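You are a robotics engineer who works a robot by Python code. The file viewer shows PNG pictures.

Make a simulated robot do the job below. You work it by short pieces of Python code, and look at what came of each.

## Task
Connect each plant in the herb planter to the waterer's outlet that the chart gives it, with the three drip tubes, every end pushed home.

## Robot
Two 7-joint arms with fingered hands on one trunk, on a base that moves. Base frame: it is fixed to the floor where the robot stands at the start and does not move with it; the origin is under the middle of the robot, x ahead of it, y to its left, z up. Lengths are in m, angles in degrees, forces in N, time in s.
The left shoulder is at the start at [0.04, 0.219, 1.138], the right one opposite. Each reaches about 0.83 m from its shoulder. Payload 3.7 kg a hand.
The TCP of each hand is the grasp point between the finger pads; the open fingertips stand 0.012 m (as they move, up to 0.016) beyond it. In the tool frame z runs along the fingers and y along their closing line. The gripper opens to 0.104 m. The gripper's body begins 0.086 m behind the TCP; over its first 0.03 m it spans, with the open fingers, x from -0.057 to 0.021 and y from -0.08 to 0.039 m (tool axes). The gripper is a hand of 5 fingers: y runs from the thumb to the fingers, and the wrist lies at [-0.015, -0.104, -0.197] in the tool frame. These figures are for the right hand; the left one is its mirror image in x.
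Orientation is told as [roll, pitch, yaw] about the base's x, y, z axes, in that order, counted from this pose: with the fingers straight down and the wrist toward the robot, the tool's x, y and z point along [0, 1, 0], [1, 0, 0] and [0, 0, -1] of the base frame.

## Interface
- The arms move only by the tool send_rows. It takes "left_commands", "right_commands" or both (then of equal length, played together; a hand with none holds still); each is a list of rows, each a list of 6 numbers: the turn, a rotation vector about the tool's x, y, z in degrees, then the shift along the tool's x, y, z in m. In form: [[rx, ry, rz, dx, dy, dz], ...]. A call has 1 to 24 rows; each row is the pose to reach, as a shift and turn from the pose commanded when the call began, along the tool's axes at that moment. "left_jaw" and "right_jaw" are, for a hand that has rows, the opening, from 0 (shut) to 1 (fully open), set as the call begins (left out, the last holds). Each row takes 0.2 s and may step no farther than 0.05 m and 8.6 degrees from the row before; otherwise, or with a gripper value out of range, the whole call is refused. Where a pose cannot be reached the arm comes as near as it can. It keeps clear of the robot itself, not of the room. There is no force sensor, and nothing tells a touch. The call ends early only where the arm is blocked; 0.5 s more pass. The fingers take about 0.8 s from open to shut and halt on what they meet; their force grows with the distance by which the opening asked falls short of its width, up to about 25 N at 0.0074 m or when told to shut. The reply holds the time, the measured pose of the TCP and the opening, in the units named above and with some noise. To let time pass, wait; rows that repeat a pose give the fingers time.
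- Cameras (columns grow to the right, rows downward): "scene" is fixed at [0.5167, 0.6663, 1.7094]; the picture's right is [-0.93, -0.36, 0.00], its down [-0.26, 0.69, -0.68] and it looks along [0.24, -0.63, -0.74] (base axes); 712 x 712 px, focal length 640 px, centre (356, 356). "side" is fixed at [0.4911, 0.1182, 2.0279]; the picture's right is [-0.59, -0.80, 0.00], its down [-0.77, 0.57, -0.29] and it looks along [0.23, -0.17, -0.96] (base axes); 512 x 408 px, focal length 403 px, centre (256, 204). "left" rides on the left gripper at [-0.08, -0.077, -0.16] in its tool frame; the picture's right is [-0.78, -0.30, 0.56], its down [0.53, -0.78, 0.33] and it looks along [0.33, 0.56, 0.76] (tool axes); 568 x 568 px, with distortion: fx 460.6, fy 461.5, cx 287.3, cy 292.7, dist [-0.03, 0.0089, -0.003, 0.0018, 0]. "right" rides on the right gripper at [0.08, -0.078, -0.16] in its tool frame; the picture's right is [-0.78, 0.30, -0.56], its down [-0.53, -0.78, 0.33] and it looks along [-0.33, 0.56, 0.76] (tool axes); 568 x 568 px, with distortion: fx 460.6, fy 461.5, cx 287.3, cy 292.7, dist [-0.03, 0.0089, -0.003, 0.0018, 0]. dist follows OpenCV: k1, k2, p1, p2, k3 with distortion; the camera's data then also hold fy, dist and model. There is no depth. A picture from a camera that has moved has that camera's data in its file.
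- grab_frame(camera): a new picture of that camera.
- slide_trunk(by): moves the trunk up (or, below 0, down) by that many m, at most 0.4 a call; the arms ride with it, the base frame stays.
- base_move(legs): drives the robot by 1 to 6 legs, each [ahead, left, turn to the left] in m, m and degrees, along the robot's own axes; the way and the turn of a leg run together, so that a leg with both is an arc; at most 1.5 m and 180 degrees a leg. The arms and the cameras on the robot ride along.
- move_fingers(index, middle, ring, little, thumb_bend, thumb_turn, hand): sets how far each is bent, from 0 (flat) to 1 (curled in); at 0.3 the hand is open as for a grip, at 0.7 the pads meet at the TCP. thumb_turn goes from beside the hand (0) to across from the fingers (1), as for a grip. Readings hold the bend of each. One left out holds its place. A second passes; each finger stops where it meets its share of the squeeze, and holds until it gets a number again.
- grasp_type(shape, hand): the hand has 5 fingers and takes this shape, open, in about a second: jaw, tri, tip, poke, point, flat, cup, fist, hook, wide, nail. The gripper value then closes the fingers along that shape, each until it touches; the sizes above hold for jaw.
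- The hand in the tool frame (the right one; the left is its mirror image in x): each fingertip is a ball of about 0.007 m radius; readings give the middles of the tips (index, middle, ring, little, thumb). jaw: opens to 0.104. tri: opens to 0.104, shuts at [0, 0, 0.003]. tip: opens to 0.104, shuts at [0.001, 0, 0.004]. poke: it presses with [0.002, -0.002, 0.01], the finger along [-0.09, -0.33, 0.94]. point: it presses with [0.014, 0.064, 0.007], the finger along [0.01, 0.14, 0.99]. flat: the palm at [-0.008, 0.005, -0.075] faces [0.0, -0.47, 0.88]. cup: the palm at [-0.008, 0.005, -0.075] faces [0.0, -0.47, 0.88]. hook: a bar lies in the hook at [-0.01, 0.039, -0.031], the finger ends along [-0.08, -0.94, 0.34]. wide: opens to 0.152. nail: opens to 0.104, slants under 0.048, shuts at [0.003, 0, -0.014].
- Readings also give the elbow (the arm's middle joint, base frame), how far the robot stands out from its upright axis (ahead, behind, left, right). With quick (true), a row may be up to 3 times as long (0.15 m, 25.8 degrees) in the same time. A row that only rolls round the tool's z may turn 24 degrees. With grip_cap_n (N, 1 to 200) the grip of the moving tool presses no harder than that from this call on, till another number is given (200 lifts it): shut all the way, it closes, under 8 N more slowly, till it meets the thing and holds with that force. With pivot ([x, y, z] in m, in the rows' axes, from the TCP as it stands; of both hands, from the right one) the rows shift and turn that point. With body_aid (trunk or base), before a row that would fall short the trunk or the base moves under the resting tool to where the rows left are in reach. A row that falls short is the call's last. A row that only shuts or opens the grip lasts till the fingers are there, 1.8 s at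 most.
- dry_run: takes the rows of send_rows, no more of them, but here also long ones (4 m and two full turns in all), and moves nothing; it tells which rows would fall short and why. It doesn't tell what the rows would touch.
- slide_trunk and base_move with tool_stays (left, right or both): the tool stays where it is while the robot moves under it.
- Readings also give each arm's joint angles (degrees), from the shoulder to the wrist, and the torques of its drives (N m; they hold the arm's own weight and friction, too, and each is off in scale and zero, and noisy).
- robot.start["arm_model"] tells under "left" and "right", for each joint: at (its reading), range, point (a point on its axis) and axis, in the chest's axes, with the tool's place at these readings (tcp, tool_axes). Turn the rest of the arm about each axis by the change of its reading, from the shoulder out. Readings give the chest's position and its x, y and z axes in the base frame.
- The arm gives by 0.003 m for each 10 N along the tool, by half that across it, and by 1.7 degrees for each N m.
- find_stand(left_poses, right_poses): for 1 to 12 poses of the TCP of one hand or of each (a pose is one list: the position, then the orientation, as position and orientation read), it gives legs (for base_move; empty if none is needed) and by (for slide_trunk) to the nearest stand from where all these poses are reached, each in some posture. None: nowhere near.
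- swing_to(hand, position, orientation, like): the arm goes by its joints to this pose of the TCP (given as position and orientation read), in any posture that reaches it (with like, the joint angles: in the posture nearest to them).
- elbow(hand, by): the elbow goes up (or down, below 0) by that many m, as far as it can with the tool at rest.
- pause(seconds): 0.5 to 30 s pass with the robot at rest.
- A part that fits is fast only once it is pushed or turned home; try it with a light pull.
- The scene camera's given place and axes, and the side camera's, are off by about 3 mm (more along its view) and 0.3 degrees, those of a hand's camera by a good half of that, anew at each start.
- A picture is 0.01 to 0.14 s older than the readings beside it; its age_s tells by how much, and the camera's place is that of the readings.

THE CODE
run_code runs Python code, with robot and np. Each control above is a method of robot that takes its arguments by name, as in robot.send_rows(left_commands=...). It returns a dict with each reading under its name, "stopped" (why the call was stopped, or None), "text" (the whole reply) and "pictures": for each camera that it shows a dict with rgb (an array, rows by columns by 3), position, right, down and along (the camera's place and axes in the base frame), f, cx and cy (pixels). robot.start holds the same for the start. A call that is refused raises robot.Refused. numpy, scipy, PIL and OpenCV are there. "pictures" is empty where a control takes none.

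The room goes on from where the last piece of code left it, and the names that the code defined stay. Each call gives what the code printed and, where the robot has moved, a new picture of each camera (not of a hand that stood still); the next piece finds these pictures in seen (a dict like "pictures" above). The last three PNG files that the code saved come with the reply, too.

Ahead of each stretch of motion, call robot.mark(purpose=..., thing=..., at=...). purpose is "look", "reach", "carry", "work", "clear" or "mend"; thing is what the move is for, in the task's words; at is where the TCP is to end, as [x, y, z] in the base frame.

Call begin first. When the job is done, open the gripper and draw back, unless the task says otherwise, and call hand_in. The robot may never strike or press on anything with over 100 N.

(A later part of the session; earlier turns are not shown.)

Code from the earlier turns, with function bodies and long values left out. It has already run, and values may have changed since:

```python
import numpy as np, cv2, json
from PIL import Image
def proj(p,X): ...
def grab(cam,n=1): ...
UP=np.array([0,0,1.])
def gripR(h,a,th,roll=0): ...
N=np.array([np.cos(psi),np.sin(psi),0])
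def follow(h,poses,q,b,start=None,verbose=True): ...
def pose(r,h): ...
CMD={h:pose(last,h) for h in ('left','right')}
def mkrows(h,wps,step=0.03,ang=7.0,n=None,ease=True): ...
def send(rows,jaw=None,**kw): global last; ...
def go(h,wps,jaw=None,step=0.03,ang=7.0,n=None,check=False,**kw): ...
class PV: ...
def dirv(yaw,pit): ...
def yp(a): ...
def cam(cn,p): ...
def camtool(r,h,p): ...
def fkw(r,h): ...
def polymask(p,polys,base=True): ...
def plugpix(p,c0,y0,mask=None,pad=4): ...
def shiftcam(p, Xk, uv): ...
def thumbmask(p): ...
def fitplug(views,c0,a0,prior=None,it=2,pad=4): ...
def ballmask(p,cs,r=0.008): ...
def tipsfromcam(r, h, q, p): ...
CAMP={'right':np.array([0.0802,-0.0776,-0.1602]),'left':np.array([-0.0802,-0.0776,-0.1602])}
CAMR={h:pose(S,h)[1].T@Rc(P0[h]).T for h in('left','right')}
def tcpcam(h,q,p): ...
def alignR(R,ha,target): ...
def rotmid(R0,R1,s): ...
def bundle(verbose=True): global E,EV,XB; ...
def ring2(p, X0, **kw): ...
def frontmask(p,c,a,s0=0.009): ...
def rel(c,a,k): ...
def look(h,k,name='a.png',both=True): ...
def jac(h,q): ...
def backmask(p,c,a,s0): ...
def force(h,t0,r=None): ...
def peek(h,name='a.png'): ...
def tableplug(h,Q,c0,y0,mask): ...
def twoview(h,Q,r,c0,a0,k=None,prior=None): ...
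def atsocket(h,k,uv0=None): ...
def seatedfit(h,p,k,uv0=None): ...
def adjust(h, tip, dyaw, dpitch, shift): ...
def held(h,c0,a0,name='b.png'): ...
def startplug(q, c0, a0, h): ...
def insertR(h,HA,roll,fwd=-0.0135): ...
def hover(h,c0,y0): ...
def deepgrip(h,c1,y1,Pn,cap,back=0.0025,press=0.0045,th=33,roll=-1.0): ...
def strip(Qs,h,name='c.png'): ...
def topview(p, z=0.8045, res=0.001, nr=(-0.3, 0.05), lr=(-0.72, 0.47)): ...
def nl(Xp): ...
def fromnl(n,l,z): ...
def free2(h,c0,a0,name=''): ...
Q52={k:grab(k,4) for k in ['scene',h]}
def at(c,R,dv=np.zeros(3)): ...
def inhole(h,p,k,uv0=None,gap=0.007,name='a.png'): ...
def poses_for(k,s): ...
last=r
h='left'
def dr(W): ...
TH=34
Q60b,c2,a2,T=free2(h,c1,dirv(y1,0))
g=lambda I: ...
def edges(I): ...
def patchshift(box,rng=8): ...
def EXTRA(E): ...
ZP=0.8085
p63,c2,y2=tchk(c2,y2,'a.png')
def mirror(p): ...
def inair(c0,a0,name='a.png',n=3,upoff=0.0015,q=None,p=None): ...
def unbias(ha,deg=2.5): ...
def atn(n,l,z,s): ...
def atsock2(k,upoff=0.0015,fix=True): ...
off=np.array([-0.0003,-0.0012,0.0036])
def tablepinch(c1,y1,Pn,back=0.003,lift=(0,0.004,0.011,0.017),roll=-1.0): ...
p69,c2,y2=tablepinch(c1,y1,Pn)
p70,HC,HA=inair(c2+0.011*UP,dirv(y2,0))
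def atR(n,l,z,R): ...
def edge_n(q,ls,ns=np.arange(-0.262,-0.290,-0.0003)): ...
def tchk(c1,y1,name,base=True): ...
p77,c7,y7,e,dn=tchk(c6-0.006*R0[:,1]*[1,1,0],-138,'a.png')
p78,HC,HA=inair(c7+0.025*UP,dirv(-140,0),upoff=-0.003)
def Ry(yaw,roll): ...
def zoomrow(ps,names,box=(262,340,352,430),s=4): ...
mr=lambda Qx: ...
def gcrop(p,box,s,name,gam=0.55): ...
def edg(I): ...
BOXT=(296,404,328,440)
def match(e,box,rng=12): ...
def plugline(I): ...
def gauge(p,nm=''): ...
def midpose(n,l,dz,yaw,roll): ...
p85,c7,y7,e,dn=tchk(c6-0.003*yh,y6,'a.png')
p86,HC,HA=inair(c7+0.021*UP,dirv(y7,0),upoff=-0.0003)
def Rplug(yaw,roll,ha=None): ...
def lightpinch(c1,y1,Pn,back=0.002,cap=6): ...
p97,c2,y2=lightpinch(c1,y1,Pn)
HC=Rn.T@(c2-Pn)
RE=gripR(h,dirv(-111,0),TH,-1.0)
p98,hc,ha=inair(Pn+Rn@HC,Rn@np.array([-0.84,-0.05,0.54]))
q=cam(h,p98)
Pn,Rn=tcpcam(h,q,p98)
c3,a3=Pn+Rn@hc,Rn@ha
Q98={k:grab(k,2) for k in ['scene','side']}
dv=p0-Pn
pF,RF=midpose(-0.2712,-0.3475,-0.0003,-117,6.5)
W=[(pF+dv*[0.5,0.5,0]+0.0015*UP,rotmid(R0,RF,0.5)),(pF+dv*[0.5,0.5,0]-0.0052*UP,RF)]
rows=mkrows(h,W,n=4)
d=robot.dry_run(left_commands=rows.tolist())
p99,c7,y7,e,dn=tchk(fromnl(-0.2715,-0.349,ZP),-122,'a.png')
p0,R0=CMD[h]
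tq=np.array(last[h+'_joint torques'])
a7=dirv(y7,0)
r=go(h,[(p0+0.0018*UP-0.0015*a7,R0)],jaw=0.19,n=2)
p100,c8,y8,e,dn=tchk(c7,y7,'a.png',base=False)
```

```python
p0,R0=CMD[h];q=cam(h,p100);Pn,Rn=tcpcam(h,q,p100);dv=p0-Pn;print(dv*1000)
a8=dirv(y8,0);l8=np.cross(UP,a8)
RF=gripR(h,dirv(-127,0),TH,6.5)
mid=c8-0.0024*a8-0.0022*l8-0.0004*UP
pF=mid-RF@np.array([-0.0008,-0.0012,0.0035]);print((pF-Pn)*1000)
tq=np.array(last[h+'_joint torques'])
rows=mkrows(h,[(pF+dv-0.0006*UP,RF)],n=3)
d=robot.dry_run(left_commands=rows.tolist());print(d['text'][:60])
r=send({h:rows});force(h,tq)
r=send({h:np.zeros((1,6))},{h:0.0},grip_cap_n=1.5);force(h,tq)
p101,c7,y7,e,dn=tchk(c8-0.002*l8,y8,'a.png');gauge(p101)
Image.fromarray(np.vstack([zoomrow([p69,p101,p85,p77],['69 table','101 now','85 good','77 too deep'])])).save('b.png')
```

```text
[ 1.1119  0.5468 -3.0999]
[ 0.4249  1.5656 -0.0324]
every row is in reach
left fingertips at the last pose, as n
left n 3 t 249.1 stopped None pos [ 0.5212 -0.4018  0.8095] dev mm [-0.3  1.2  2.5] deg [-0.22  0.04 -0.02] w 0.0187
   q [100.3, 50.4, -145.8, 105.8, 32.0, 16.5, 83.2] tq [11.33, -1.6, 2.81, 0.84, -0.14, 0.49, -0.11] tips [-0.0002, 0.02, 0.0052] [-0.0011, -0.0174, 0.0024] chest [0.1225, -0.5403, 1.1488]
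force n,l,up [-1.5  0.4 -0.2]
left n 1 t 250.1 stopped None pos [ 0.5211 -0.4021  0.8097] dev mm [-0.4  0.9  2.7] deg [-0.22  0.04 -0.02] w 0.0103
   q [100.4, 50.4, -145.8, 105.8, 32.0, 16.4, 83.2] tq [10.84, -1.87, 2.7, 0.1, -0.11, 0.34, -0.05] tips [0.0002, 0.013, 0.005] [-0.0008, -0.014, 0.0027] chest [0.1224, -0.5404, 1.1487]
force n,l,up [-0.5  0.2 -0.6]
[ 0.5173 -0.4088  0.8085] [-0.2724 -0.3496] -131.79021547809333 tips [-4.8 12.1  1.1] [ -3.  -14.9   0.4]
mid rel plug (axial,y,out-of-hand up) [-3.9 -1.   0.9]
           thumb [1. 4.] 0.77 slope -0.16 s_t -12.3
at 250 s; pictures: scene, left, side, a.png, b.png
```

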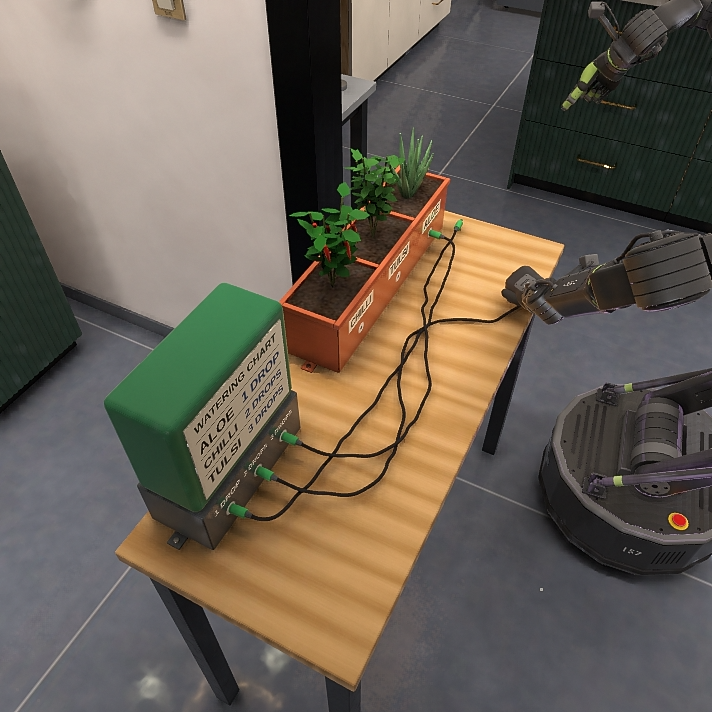

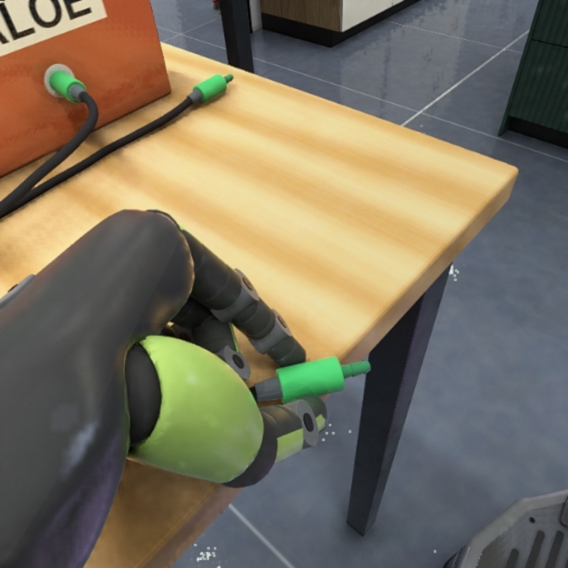

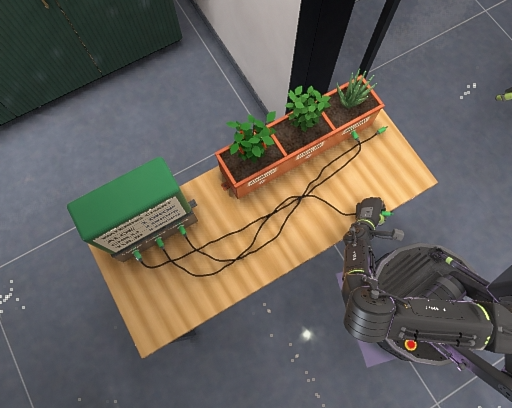

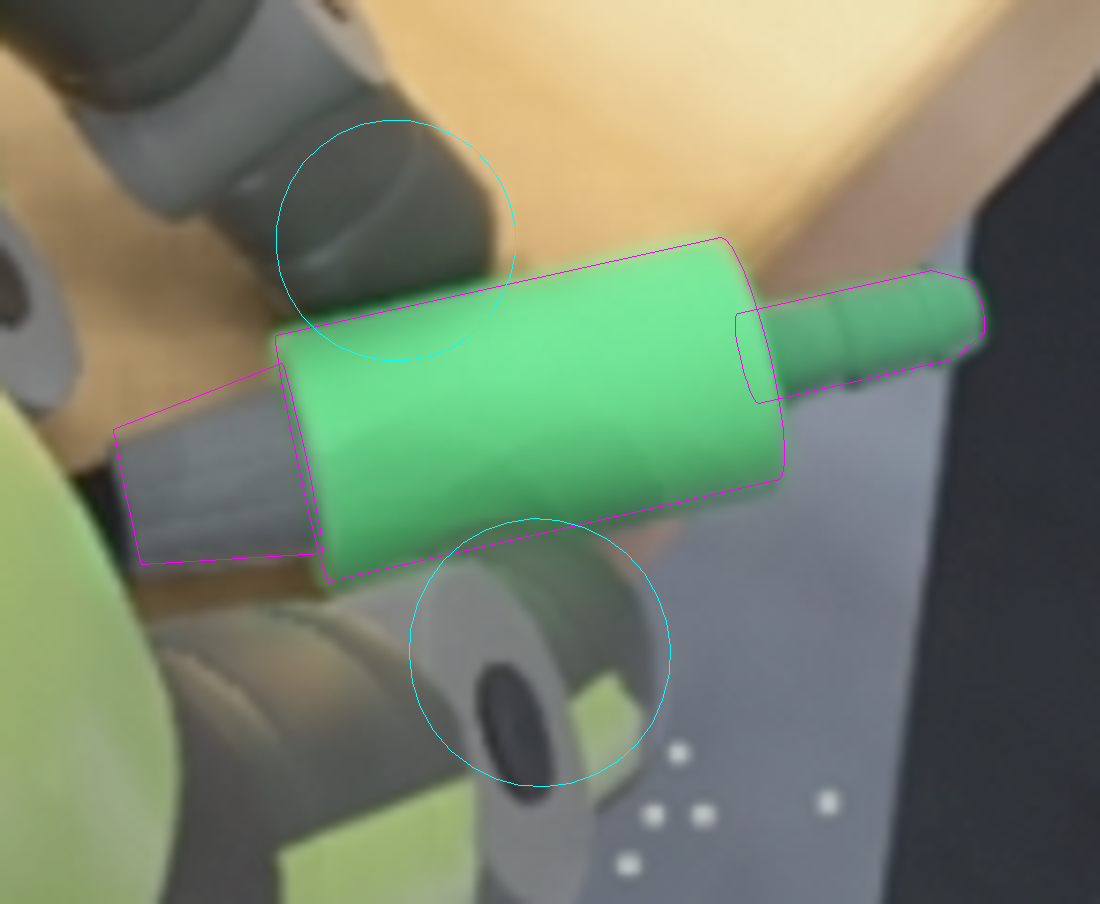

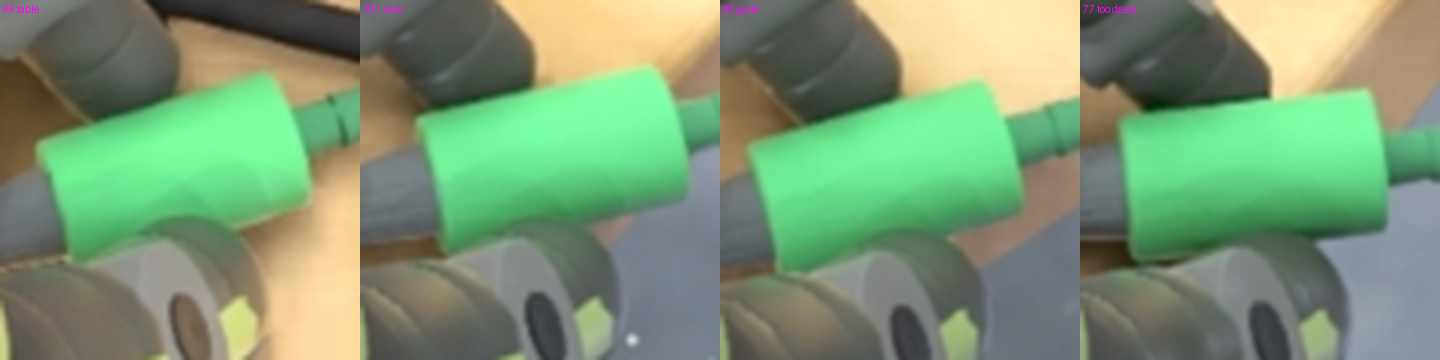

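```python
def gauge2(p,nm=''):
    dt,ct=match(edg(p['rgb']),BOXT)
    q=dict(p);Rt=CAMR[h];
    # work in the tool frame
    q.update(position=CAMP[h].copy(),right=Rt[:,0] if abs(Rt[0,0]+0.78)<0.02 and abs(Rt[1,0]+0.30)<0.02 else Rt[0],down=None,along=None)
    pr_=Q60b['left'];q=cam(h,pr_);q=dict(q);q['rgb']=p['rgb']
    Pn,Rn=tcpcam(h,q,pr_);c0=Pn+Rn@np.array([-0.001,-0.001,0.004]);a0=Rn@np.array([-0.84,-0.08,0.53])
    th=np.array([307.5,425.5])+dt
    t=np.linspace(0,2*np.pi,30);m=polymask(q,[np.c_[th[0]+3+24*np.cos(t),th[1]-8+26*np.sin(t)],[(x+dt[0],y+dt[1]) for x,y in [(240,392),(270,400),(300,396),(300,470),(240,470)]],[(234,380),(262,380),(266,470),(234,470)]])
    uv,c,y=plugpix(q,startplug(q,c0,a0,h),yp(a0)[0],mask=m)
    u0,u1=proj(q,[c-0.01*dirv(y,0),c+0.01*dirv(y,0)]);dd=(u1-u0)/np.linalg.norm(u1-u0);nn_=np.array([-dd[1],dd[0]])
    s=(th-uv)@nn_;print('%-10s thumb %s slope %.2f  across %.1f along %.1f'%(nm,dt,dd[1]/dd[0],s,(th-uv)@dd));return s
for nm,p in [('63 table',p63),('69 table',p69),('85 good',p85),('77 deep',p77),('101 now',p101),('70 firm',p70),('86 firm',p86),('78 firm',p78),('52 firm',mr(Q52))]:gauge2(p,nm)
```

```text
63 table   thumb [3.5 6.5] slope -0.33  across 46.5 along -9.0
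69 table   thumb [2.  4.5] slope -0.32  across 45.8 along -10.0
85 good    thumb [2.25 7.5 ] slope -0.28  across 48.6 along -6.4
77 deep    thumb [2.  6.5] slope -0.12  across 49.2 along -1.1
101 now    thumb [1. 4.] slope -0.22  across 48.8 along -12.2
70 firm    thumb [0. 0.] slope -0.30  across 41.4 along -8.5
86 firm    thumb [0.   4.25] slope -0.22  across 44.8 along -5.1
78 firm    thumb [1.75 2.5 ] slope -0.15  across 48.2 along -2.9
52 firm    thumb [2.75 2.5 ] slope -0.27  across 43.3 along -6.1
at 250 s; pictures: none, as the robot has not moved
```

```python
p0,R0=CMD[h]
robot.mark(purpose='carry',thing='drip tube from outlet 2 DROPS to the chilli inlet',at=[float(x) for x in XB['chilli']-0.04*N])
rows=np.array([np.r_[0,0,0,R0.T@(z*UP)] for z in (0,0.002,0.008,0.016,0.022)])
r=send({h:rows},{h:0.0},grip_cap_n=25)
p102,HC,HA=inair(c7+0.019*UP,dirv(y7,0),upoff=-0.0005);gauge2(p102)
Image.fromarray(np.vstack([zoomrow([p70,p102,p86,p78],['70 table','102 now','86 good','78 too deep'])])).save('b.png')
HAu=unbias(HA,1.5)
W1=[atR(-0.258,-0.325,0.838,Rplug(-100,-1)),atR(-0.215,-0.285,0.846,Rplug(-58,-7)),atR(-0.155,-0.215,0.850,Rplug(-22,-11))]
rows=mkrows(h,W1,0.014,6.0);print(len(rows))
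d=robot.dry_run(left_commands=rows.tolist());print(d['text'][:300])
```

```text
left n 5 t 251.3 stopped None pos [ 0.5205 -0.4029  0.8302] dev mm [-1.   0.1  1.2] deg [-0.06 -0.08  0.  ] w 0.0114
   q [105.0, 51.7, -146.8, 108.9, 25.4, 15.2, 91.4] tq [12.1, -2.38, 4.39, 0.13, 0.23, 0.85, 0.08] tips [-0.001, 0.0122, 0.0034] [-0.0005, -0.0123, 0.0019] chest [0.1235, -0.54, 1.1465]
plug [ 0.5166 -0.4094  0.8307] yaw -132.6 pitch 1.8 sd [0.03 0.04 0.05 0.   0.06] tip [ 0.4986 -0.4289  0.8315]
tips in plug frame (axial,left,up) mm [-4.  11.9  0.6] [ -3.  -12.6  -1.3]
in hand [-3.909   0.027   4.2157] [-0.8481 -0.0927  0.5216]
           thumb [-1.  0.] slope -0.23  across 45.9 along -12.1
23
every row is in reach
left fingertips at the last pose, as now bent (base frame): [[0.648, -0.275, 0.848], [0.608, -0.268, 0.898], [0.59, -0.266, 0.895], [0.577, -0.264, 0.893], [0.64, -0.297, 0.854]]
at 252 s; pictures: scene, left, side, a.png, b.png
```

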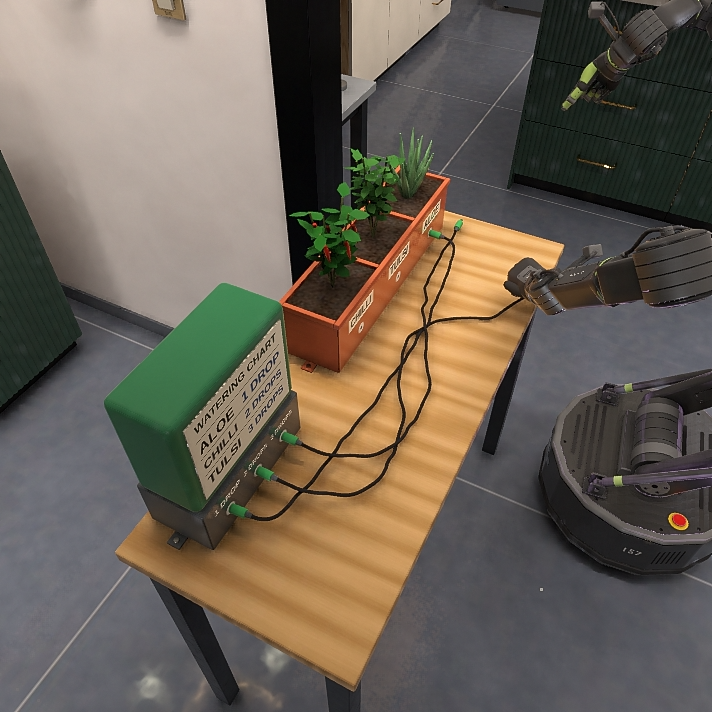

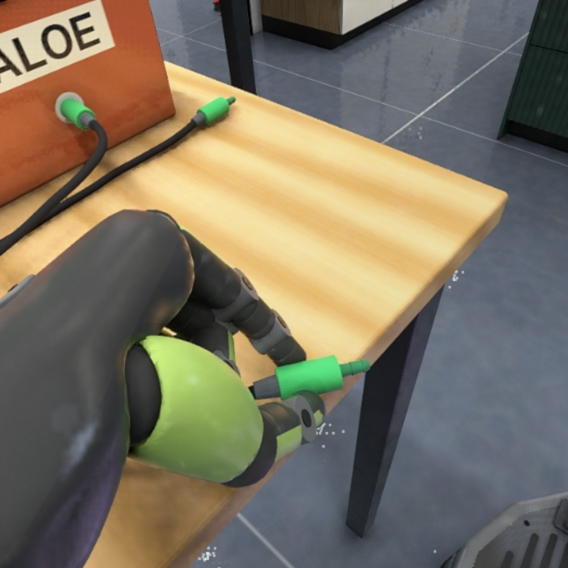

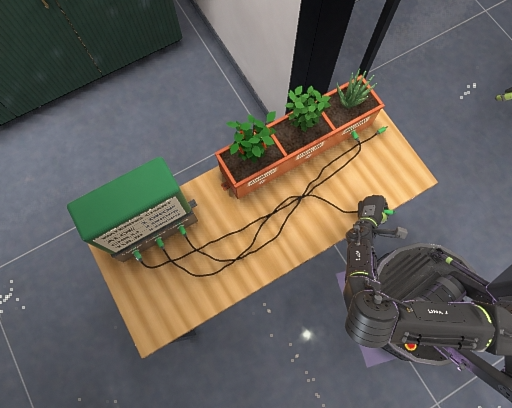

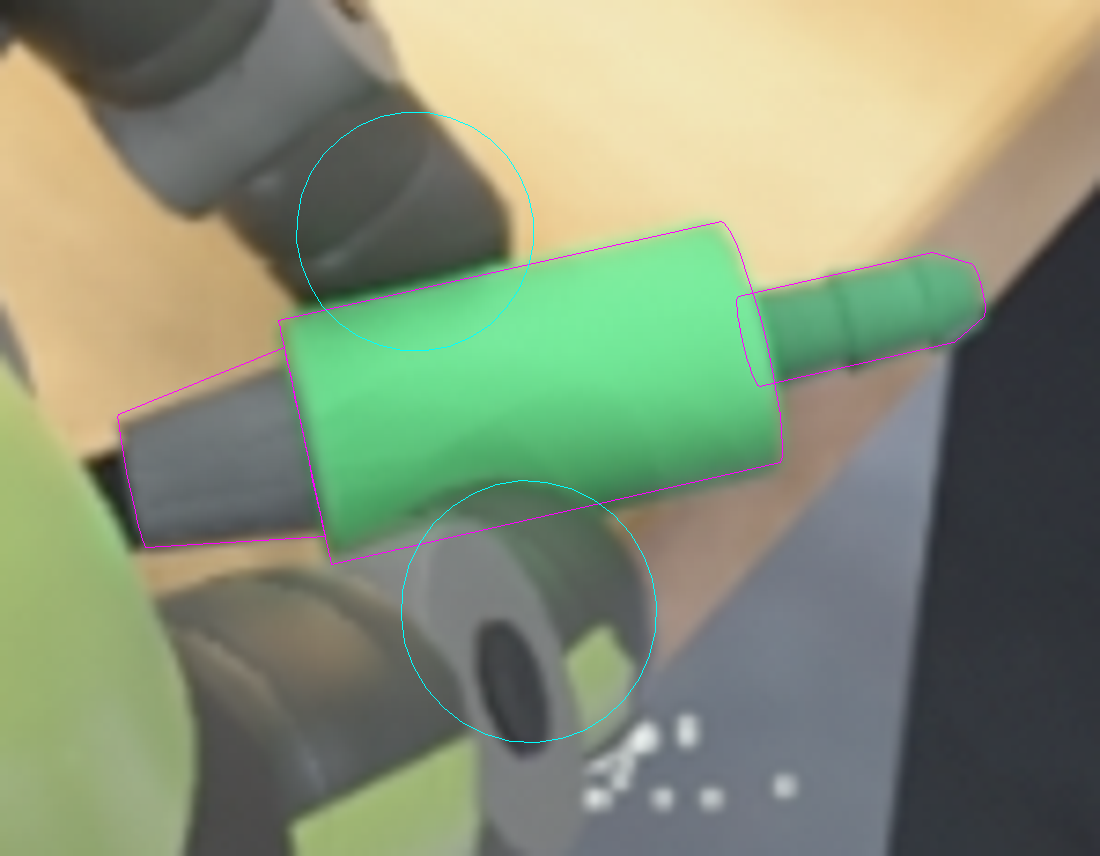

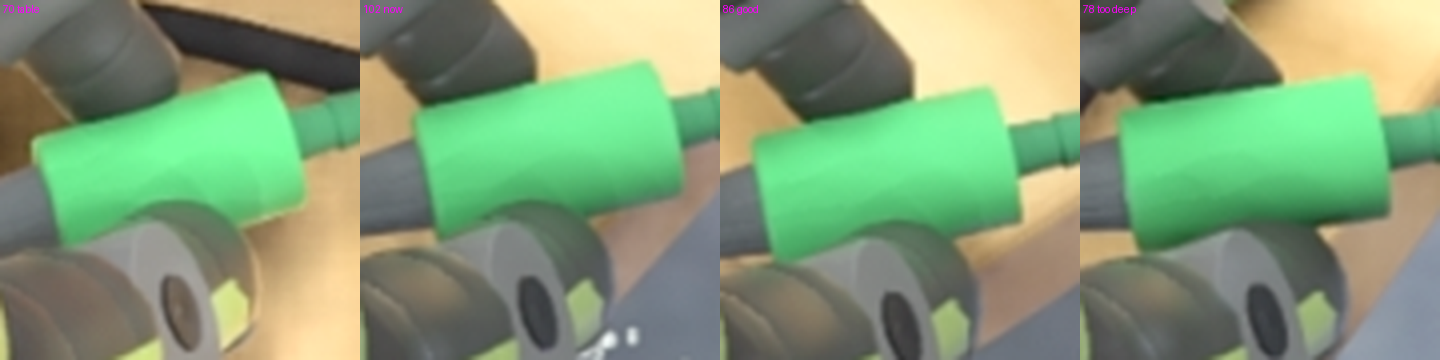

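```python
import inspect
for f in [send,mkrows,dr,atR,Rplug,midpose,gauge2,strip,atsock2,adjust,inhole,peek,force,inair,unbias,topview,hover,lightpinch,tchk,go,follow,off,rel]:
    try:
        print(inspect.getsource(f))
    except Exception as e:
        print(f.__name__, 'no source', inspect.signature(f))
print(len(rows)); print(np.round(np.array(rows),4))
```

```text
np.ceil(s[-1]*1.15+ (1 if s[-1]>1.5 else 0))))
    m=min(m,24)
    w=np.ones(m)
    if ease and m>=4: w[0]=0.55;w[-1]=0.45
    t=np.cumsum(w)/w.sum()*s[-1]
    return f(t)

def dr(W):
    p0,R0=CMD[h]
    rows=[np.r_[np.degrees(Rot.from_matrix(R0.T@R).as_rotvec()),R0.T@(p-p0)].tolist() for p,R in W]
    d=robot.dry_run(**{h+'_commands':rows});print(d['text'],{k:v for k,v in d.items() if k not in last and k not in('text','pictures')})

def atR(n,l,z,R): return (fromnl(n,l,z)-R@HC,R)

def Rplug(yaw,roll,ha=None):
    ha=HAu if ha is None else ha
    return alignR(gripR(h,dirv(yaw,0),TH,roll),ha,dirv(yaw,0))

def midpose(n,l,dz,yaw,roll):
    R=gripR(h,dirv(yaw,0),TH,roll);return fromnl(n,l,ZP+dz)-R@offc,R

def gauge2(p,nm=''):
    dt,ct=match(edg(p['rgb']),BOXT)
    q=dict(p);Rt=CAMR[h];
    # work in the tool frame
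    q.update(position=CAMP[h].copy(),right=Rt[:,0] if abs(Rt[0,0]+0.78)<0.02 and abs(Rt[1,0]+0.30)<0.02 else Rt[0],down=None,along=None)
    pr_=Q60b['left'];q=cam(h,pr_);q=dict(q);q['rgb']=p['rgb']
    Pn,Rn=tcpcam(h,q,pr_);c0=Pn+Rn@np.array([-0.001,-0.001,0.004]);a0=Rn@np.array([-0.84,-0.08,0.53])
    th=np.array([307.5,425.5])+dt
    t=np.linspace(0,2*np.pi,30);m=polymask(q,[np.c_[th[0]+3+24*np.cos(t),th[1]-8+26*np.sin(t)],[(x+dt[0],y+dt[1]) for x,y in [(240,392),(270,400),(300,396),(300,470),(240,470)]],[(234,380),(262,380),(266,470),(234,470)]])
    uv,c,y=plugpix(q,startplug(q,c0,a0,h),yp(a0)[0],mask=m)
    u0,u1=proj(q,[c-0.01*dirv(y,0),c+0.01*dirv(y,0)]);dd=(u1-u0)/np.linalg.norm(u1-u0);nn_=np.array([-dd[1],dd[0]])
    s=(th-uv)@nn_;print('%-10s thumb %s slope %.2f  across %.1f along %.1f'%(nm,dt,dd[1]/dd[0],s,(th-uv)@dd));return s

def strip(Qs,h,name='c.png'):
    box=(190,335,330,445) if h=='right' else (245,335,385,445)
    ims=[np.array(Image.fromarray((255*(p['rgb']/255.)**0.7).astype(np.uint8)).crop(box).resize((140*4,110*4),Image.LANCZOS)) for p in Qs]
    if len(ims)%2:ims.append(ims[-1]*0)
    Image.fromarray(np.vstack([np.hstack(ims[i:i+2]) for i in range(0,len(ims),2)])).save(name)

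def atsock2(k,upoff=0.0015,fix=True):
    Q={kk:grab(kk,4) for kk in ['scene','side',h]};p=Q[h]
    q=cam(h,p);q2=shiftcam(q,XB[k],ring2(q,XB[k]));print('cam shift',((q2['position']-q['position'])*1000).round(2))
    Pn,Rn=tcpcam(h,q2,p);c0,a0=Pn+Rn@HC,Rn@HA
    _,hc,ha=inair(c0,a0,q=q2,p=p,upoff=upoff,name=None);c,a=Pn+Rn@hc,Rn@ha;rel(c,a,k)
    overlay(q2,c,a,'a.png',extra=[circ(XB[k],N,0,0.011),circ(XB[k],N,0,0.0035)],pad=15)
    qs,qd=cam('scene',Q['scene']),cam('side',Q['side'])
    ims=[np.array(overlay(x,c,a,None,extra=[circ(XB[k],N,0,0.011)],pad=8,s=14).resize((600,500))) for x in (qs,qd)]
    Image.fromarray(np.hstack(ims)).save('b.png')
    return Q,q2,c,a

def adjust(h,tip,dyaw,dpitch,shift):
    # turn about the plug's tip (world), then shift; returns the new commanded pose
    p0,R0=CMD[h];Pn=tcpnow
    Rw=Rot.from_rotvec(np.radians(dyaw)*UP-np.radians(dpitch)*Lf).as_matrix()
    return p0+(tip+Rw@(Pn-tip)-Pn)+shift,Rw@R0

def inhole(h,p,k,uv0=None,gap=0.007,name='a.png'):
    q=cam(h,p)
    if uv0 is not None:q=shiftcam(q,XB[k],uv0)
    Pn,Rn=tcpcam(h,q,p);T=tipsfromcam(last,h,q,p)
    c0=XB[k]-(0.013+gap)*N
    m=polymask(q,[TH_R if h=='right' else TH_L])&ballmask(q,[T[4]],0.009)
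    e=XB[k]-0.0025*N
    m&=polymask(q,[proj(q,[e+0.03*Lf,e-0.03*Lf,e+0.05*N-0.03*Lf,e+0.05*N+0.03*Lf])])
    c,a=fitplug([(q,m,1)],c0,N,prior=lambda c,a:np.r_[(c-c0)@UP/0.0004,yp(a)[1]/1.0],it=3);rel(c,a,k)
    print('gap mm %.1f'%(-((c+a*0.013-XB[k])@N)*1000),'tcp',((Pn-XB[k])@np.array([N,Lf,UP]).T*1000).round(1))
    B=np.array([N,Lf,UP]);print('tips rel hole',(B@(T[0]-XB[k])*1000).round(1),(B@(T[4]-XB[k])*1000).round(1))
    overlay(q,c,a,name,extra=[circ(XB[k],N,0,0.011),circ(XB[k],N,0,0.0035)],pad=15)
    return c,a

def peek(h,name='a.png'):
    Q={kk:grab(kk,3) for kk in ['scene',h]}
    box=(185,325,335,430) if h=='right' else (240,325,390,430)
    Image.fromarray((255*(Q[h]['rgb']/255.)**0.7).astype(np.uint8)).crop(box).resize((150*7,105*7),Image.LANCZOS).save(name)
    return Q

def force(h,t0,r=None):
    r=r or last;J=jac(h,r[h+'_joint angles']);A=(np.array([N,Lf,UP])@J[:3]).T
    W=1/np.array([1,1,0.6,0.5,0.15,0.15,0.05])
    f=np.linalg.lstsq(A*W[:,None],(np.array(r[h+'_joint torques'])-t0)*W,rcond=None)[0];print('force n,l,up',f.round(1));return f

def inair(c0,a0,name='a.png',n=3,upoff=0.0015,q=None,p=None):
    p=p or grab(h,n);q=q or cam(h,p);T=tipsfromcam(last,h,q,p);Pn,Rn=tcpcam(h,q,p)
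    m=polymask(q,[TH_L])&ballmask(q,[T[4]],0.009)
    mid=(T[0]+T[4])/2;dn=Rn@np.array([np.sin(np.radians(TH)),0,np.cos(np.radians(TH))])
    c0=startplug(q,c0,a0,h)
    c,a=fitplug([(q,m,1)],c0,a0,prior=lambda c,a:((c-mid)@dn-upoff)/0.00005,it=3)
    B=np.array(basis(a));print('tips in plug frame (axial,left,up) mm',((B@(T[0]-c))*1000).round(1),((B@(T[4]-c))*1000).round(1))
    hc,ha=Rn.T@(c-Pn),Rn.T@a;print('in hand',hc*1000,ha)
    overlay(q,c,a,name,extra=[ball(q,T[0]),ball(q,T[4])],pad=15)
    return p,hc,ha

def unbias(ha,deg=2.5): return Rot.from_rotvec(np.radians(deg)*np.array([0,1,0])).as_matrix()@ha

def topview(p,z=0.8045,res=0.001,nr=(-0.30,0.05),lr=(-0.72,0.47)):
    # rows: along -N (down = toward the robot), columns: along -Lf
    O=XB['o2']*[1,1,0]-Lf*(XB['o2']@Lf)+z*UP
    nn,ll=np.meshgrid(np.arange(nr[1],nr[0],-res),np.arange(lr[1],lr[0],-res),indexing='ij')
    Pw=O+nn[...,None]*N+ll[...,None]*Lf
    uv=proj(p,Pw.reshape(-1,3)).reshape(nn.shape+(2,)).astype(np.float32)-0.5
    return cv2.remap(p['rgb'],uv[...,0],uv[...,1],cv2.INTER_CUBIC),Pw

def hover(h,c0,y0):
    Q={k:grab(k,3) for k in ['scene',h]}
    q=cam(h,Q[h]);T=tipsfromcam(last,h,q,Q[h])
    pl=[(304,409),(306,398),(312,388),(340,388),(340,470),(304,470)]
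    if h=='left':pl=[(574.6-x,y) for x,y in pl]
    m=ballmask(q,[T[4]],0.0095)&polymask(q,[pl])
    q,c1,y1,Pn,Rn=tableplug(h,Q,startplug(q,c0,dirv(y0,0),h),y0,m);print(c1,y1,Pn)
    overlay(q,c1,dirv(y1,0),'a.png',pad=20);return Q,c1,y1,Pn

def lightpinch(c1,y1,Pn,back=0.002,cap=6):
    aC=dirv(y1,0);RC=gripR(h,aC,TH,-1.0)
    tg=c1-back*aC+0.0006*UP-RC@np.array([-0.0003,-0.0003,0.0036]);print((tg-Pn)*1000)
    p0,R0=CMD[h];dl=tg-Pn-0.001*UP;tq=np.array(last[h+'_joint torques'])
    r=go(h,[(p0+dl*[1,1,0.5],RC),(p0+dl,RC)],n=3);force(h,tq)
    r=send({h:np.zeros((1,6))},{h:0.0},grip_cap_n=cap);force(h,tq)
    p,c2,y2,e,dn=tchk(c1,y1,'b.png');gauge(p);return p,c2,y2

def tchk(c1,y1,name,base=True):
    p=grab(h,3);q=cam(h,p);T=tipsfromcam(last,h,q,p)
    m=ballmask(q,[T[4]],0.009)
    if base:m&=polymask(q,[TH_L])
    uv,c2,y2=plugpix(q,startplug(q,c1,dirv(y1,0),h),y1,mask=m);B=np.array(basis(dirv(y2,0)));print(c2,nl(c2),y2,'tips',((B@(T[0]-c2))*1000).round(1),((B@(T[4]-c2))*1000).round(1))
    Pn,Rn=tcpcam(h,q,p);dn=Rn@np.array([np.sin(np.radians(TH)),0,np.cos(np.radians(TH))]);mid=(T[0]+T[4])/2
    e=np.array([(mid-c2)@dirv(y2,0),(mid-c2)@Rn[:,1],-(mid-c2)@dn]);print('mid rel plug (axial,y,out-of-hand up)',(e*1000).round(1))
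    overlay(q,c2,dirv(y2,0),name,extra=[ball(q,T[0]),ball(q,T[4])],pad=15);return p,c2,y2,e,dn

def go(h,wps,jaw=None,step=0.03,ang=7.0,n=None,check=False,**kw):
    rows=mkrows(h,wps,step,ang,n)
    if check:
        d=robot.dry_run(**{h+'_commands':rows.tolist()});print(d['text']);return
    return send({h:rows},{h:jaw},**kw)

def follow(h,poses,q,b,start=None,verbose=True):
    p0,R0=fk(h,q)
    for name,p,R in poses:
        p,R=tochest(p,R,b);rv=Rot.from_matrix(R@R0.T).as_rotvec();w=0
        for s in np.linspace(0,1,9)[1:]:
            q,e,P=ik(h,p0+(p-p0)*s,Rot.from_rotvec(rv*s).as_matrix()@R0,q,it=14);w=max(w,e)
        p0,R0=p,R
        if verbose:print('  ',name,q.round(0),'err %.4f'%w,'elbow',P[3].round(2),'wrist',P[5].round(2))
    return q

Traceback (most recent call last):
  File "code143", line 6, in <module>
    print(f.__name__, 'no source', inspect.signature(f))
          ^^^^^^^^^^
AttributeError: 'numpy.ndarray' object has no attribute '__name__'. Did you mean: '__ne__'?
at 252 s; pictures: none, as the robot has not moved
```

```python
print(len(rows)); print(np.round(np.array(rows),4)[[0,5,10,15,22]])
Q={k:grab(k,3) for k in ['scene','side','left']}
im=[topview(cam(k,Q[k]),lr=(-0.62,0.15),nr=(-0.32,0.05),res=0.0006)[0] for k in ['scene','side']]
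Image.fromarray(np.vstack(im)).save('a.png')
Image.fromarray(Q['left']['rgb']).save('b.png')
Image.fromarray(Q['scene']['rgb']).resize((1068,1068)).save('c.png')
```

```text
23
[[ -0.8918   0.3501  -2.7008   0.0008  -0.0004  -0.0019]
 [-10.0152   2.4716 -26.8279   0.0128  -0.0019  -0.02  ]
 [-21.1213   2.0653 -50.2826   0.0325   0.0037  -0.0396]
 [-33.5379   0.7505 -72.6228   0.0627   0.015   -0.0636]
 [-50.5416  -2.9746 -99.0858   0.1274   0.0294  -0.1092]]
at 252 s; pictures: a.png, b.png, c.png
```

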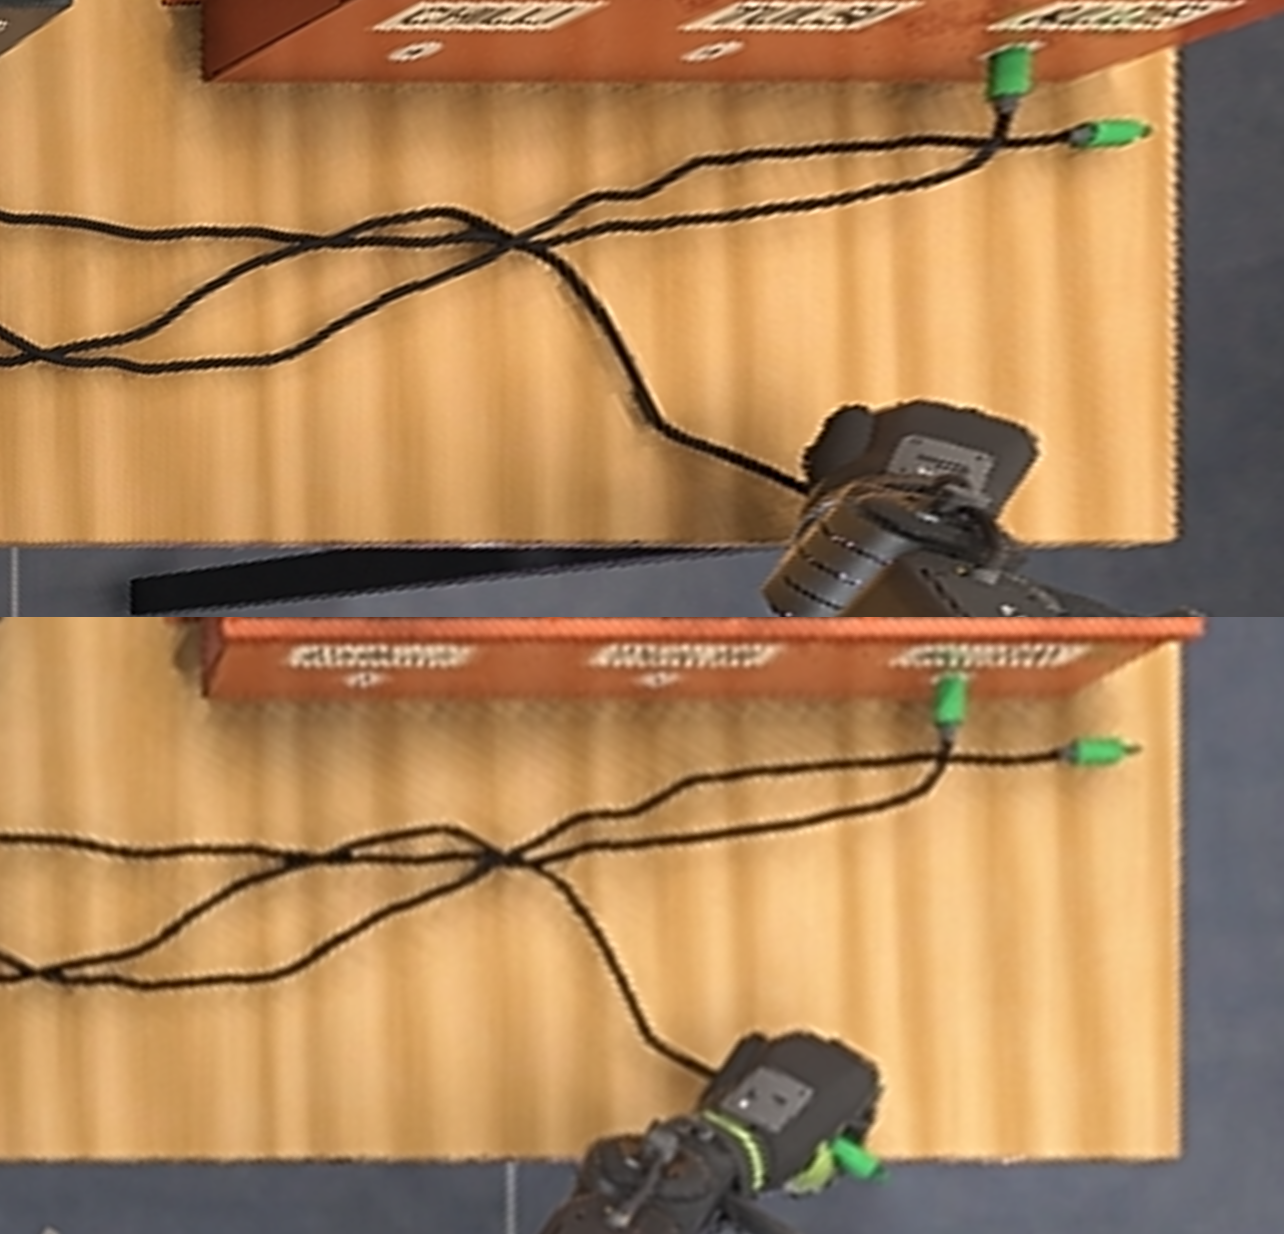

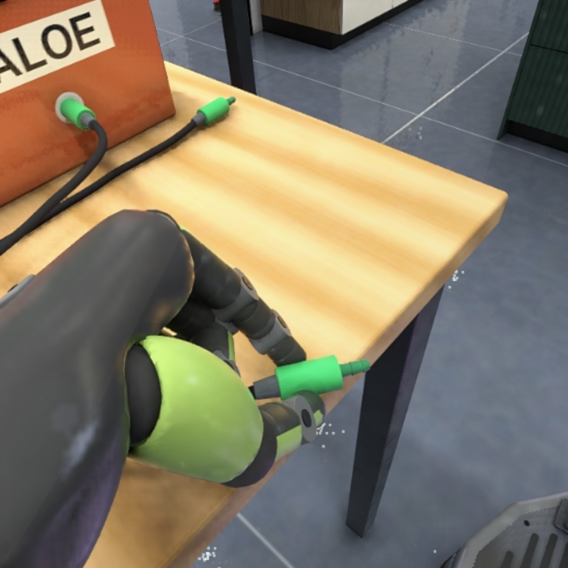

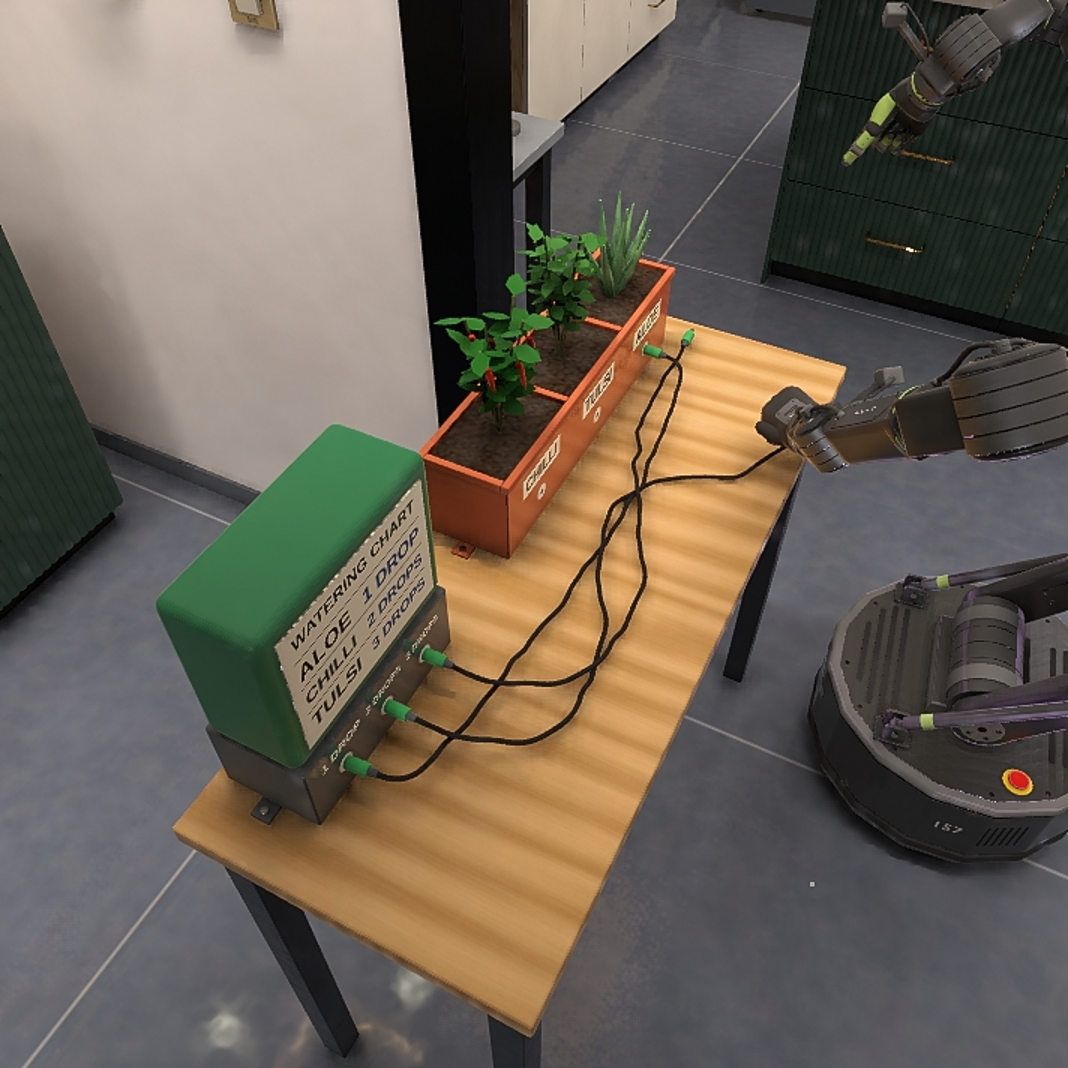

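```python
robot.mark(purpose='carry',thing='drip tube end for the chilli',at=[float(x) for x in (XB['chilli']-0.04*N)])
r=send({h:rows})
Q={k:grab(k,3) for k in ['scene','side','left']}
p100=Q['left'];gauge2(p100,'mid')
im=[topview(cam(k,Q[k]),lr=(-0.62,0.15),nr=(-0.32,0.05),res=0.0006)[0] for k in ['scene','side']]
Image.fromarray(np.vstack(im)).save('a.png')
strip([p85,p100],h,'b.png')
```

```text
left n 23 t 256.8 stopped None pos [ 0.6426 -0.2841  0.8523] dev mm [-0.9  2.   0.8] deg [ 0.18  0.22 -0.07] w 0.0115
   q [82.8, 52.2, -104.1, 113.8, 38.1, -80.3, 159.6] tq [13.7, 0.01, 4.99, 0.35, -0.67, -0.24, -0.05] tips [-0.001, 0.0122, 0.0034] [-0.0017, -0.0124, 0.003] chest [0.1238, -0.5401, 1.146]
mid        thumb [ 2.5 -1. ] slope -0.35  across 44.9 along -15.4
at 257 s; pictures: scene, left, side, a.png, b.png
```

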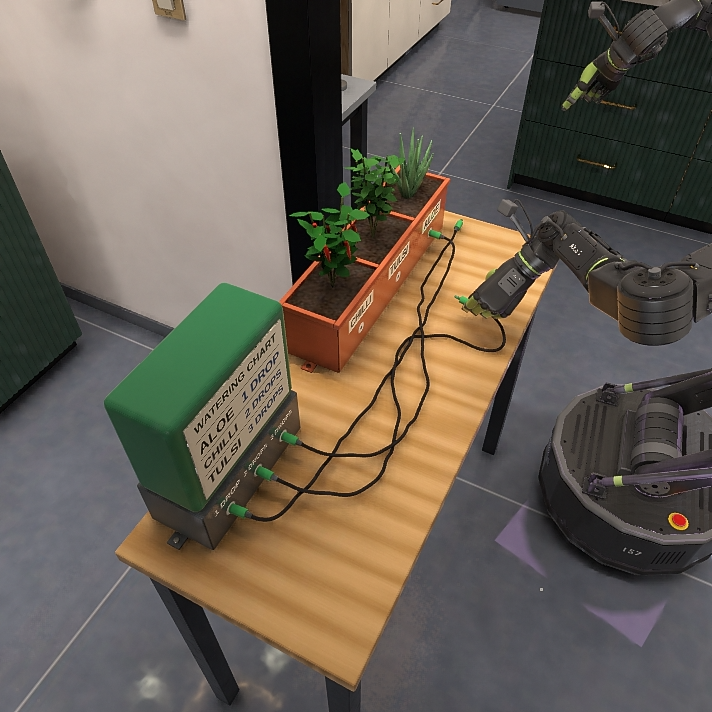

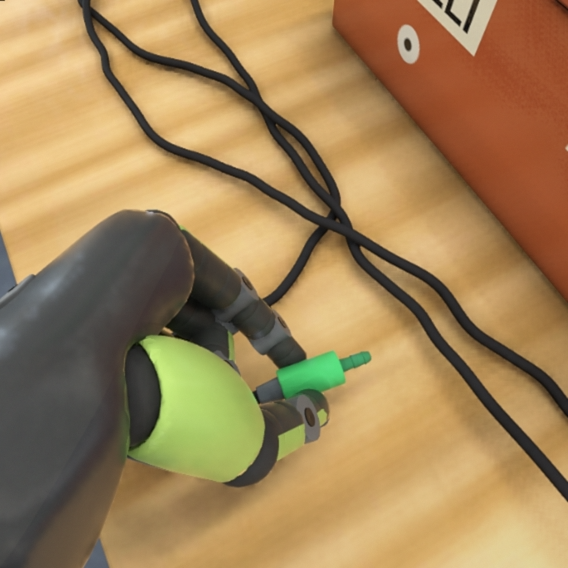

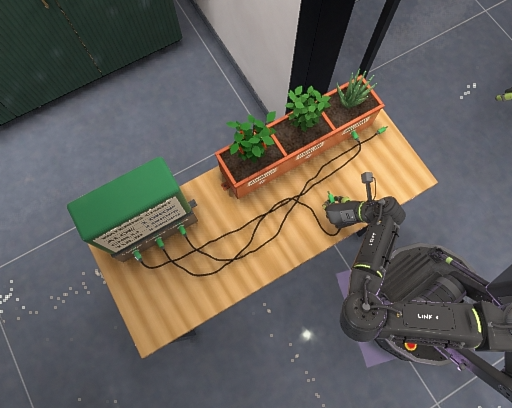

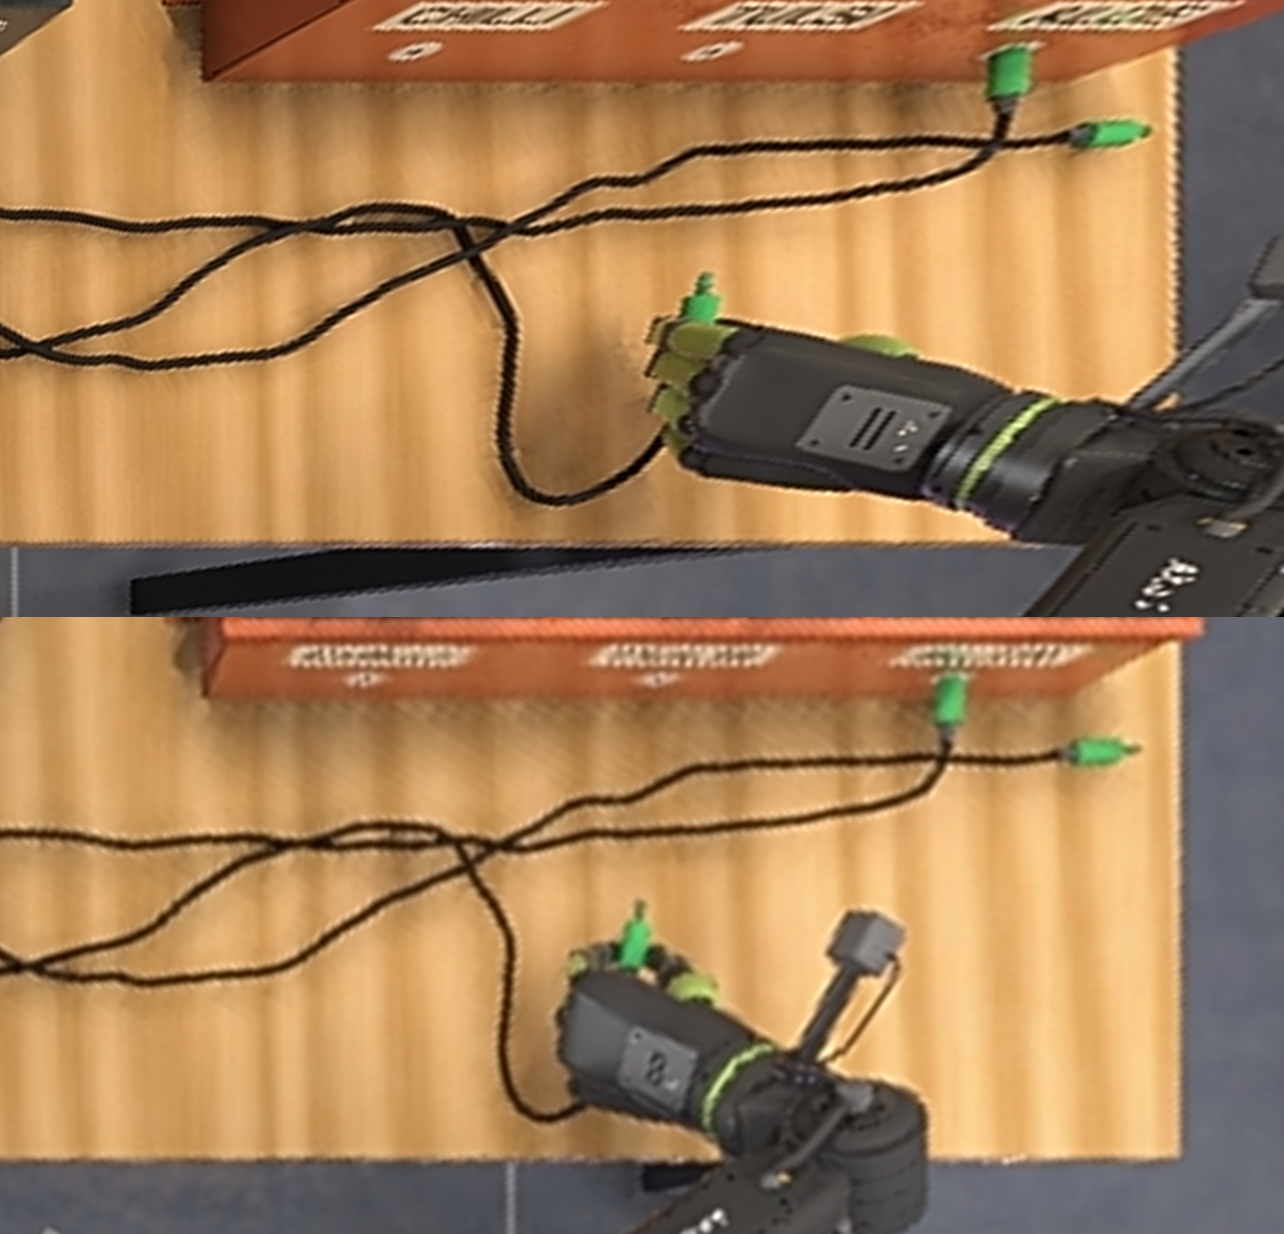

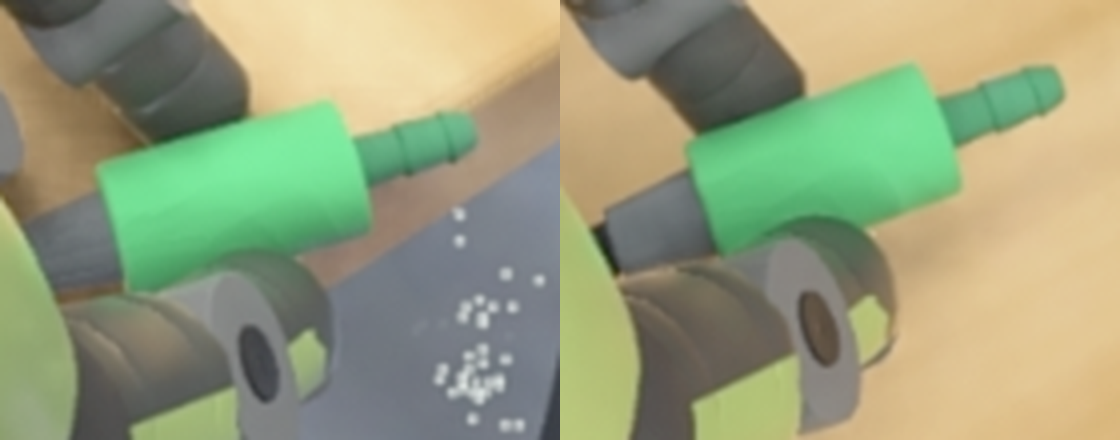

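```python
q=cam(h,p100);Pn,Rn=tcpcam(h,q,p100)
_,hc,ha=inair(Pn+Rn@HC,Rn@HA,upoff=-0.0002,q=q,p=p100)
print(HC*1000,HA,'->',hc*1000,ha, yp(Rn@ha), nl(Pn+Rn@hc))
HC,HA=hc,ha;HAu=unbias(HA,1.5)
Rf=Rplug(-7,-12)
nch,lch=nl(XB['chilli'])[:2];print(nch,lch)
W2=[atR(-0.115,-0.165,0.853,Rplug(-5,-12)),atR(-0.078,-0.105,0.853,Rplug(-6,-12)),atR(-0.052,lch-0.004,0.8485,Rf)]
for p,R in W2:
    print(nl(p),p, 'cam',nl(p+R@CAMP[h]),(p+R@CAMP[h])[2], 'wrist',nl(p+R@np.array([0.015,-0.104,-0.197])),(p+R@np.array([0.015,-0.104,-0.197]))[2])
dr(W2)
```

```text
plug [ 0.6486 -0.2875  0.8512] yaw -16.1 pitch 5.2 sd [0.04 0.03 0.05 0.14 0.46] tip [ 0.674  -0.2948  0.8537]
tips in plug frame (axial,left,up) mm [-4.2 11.4 -2.1] [ -3.6 -12.7   3. ]
in hand [-4.6808  0.5797  5.2297] [-0.8938 -0.0072  0.4484]
[-3.909   0.027   4.2157] [-0.8481 -0.0927  0.5216] -> [-4.6808  0.5797  5.2297] [-0.8938 -0.0072  0.4484] (np.float64(-16.084317506352054), np.float64(5.240314174245588)) [-0.1551 -0.2146]
6.987907931911657e-05 -0.06040419689524596
[-0.1216 -0.1653] [ 0.6874 -0.2422  0.8555] cam [-0.125  -0.2041] 1.046783145808353 wrist [-0.2254 -0.2355] 1.0402339111402925
[-0.0846 -0.1051] [ 0.7307 -0.1865  0.8555] cam [-0.0887 -0.1439] 1.046783145808353 wrist [-0.1896 -0.1736] 1.0402339111402925
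[-0.0586 -0.0644] [ 0.761  -0.1489  0.851 ] cam [-0.0633 -0.1032] 1.042283145808353 wrist [-0.1648 -0.131 ] 1.0357339111402926
every row is in reach
left fingertips at the last pose, as now bent (base frame): [[0.764, -0.137, 0.847], [0.727, -0.136, 0.899], [0.707, -0.137, 0.898], [0.695, -0.137, 0.897], [0.762, -0.161, 0.854]] {'every row is in reach': '', 'left fingertips at the last pose, as now bent (base frame)': [[0.764, -0.137, 0.847], [0.727, -0.136, 0.899], [0.707, -0.137, 0.898], [0.695, -0.137, 0.897], [0.762, -0.161, 0.854]]}
at 257 s; pictures: scene, side, a.png
```

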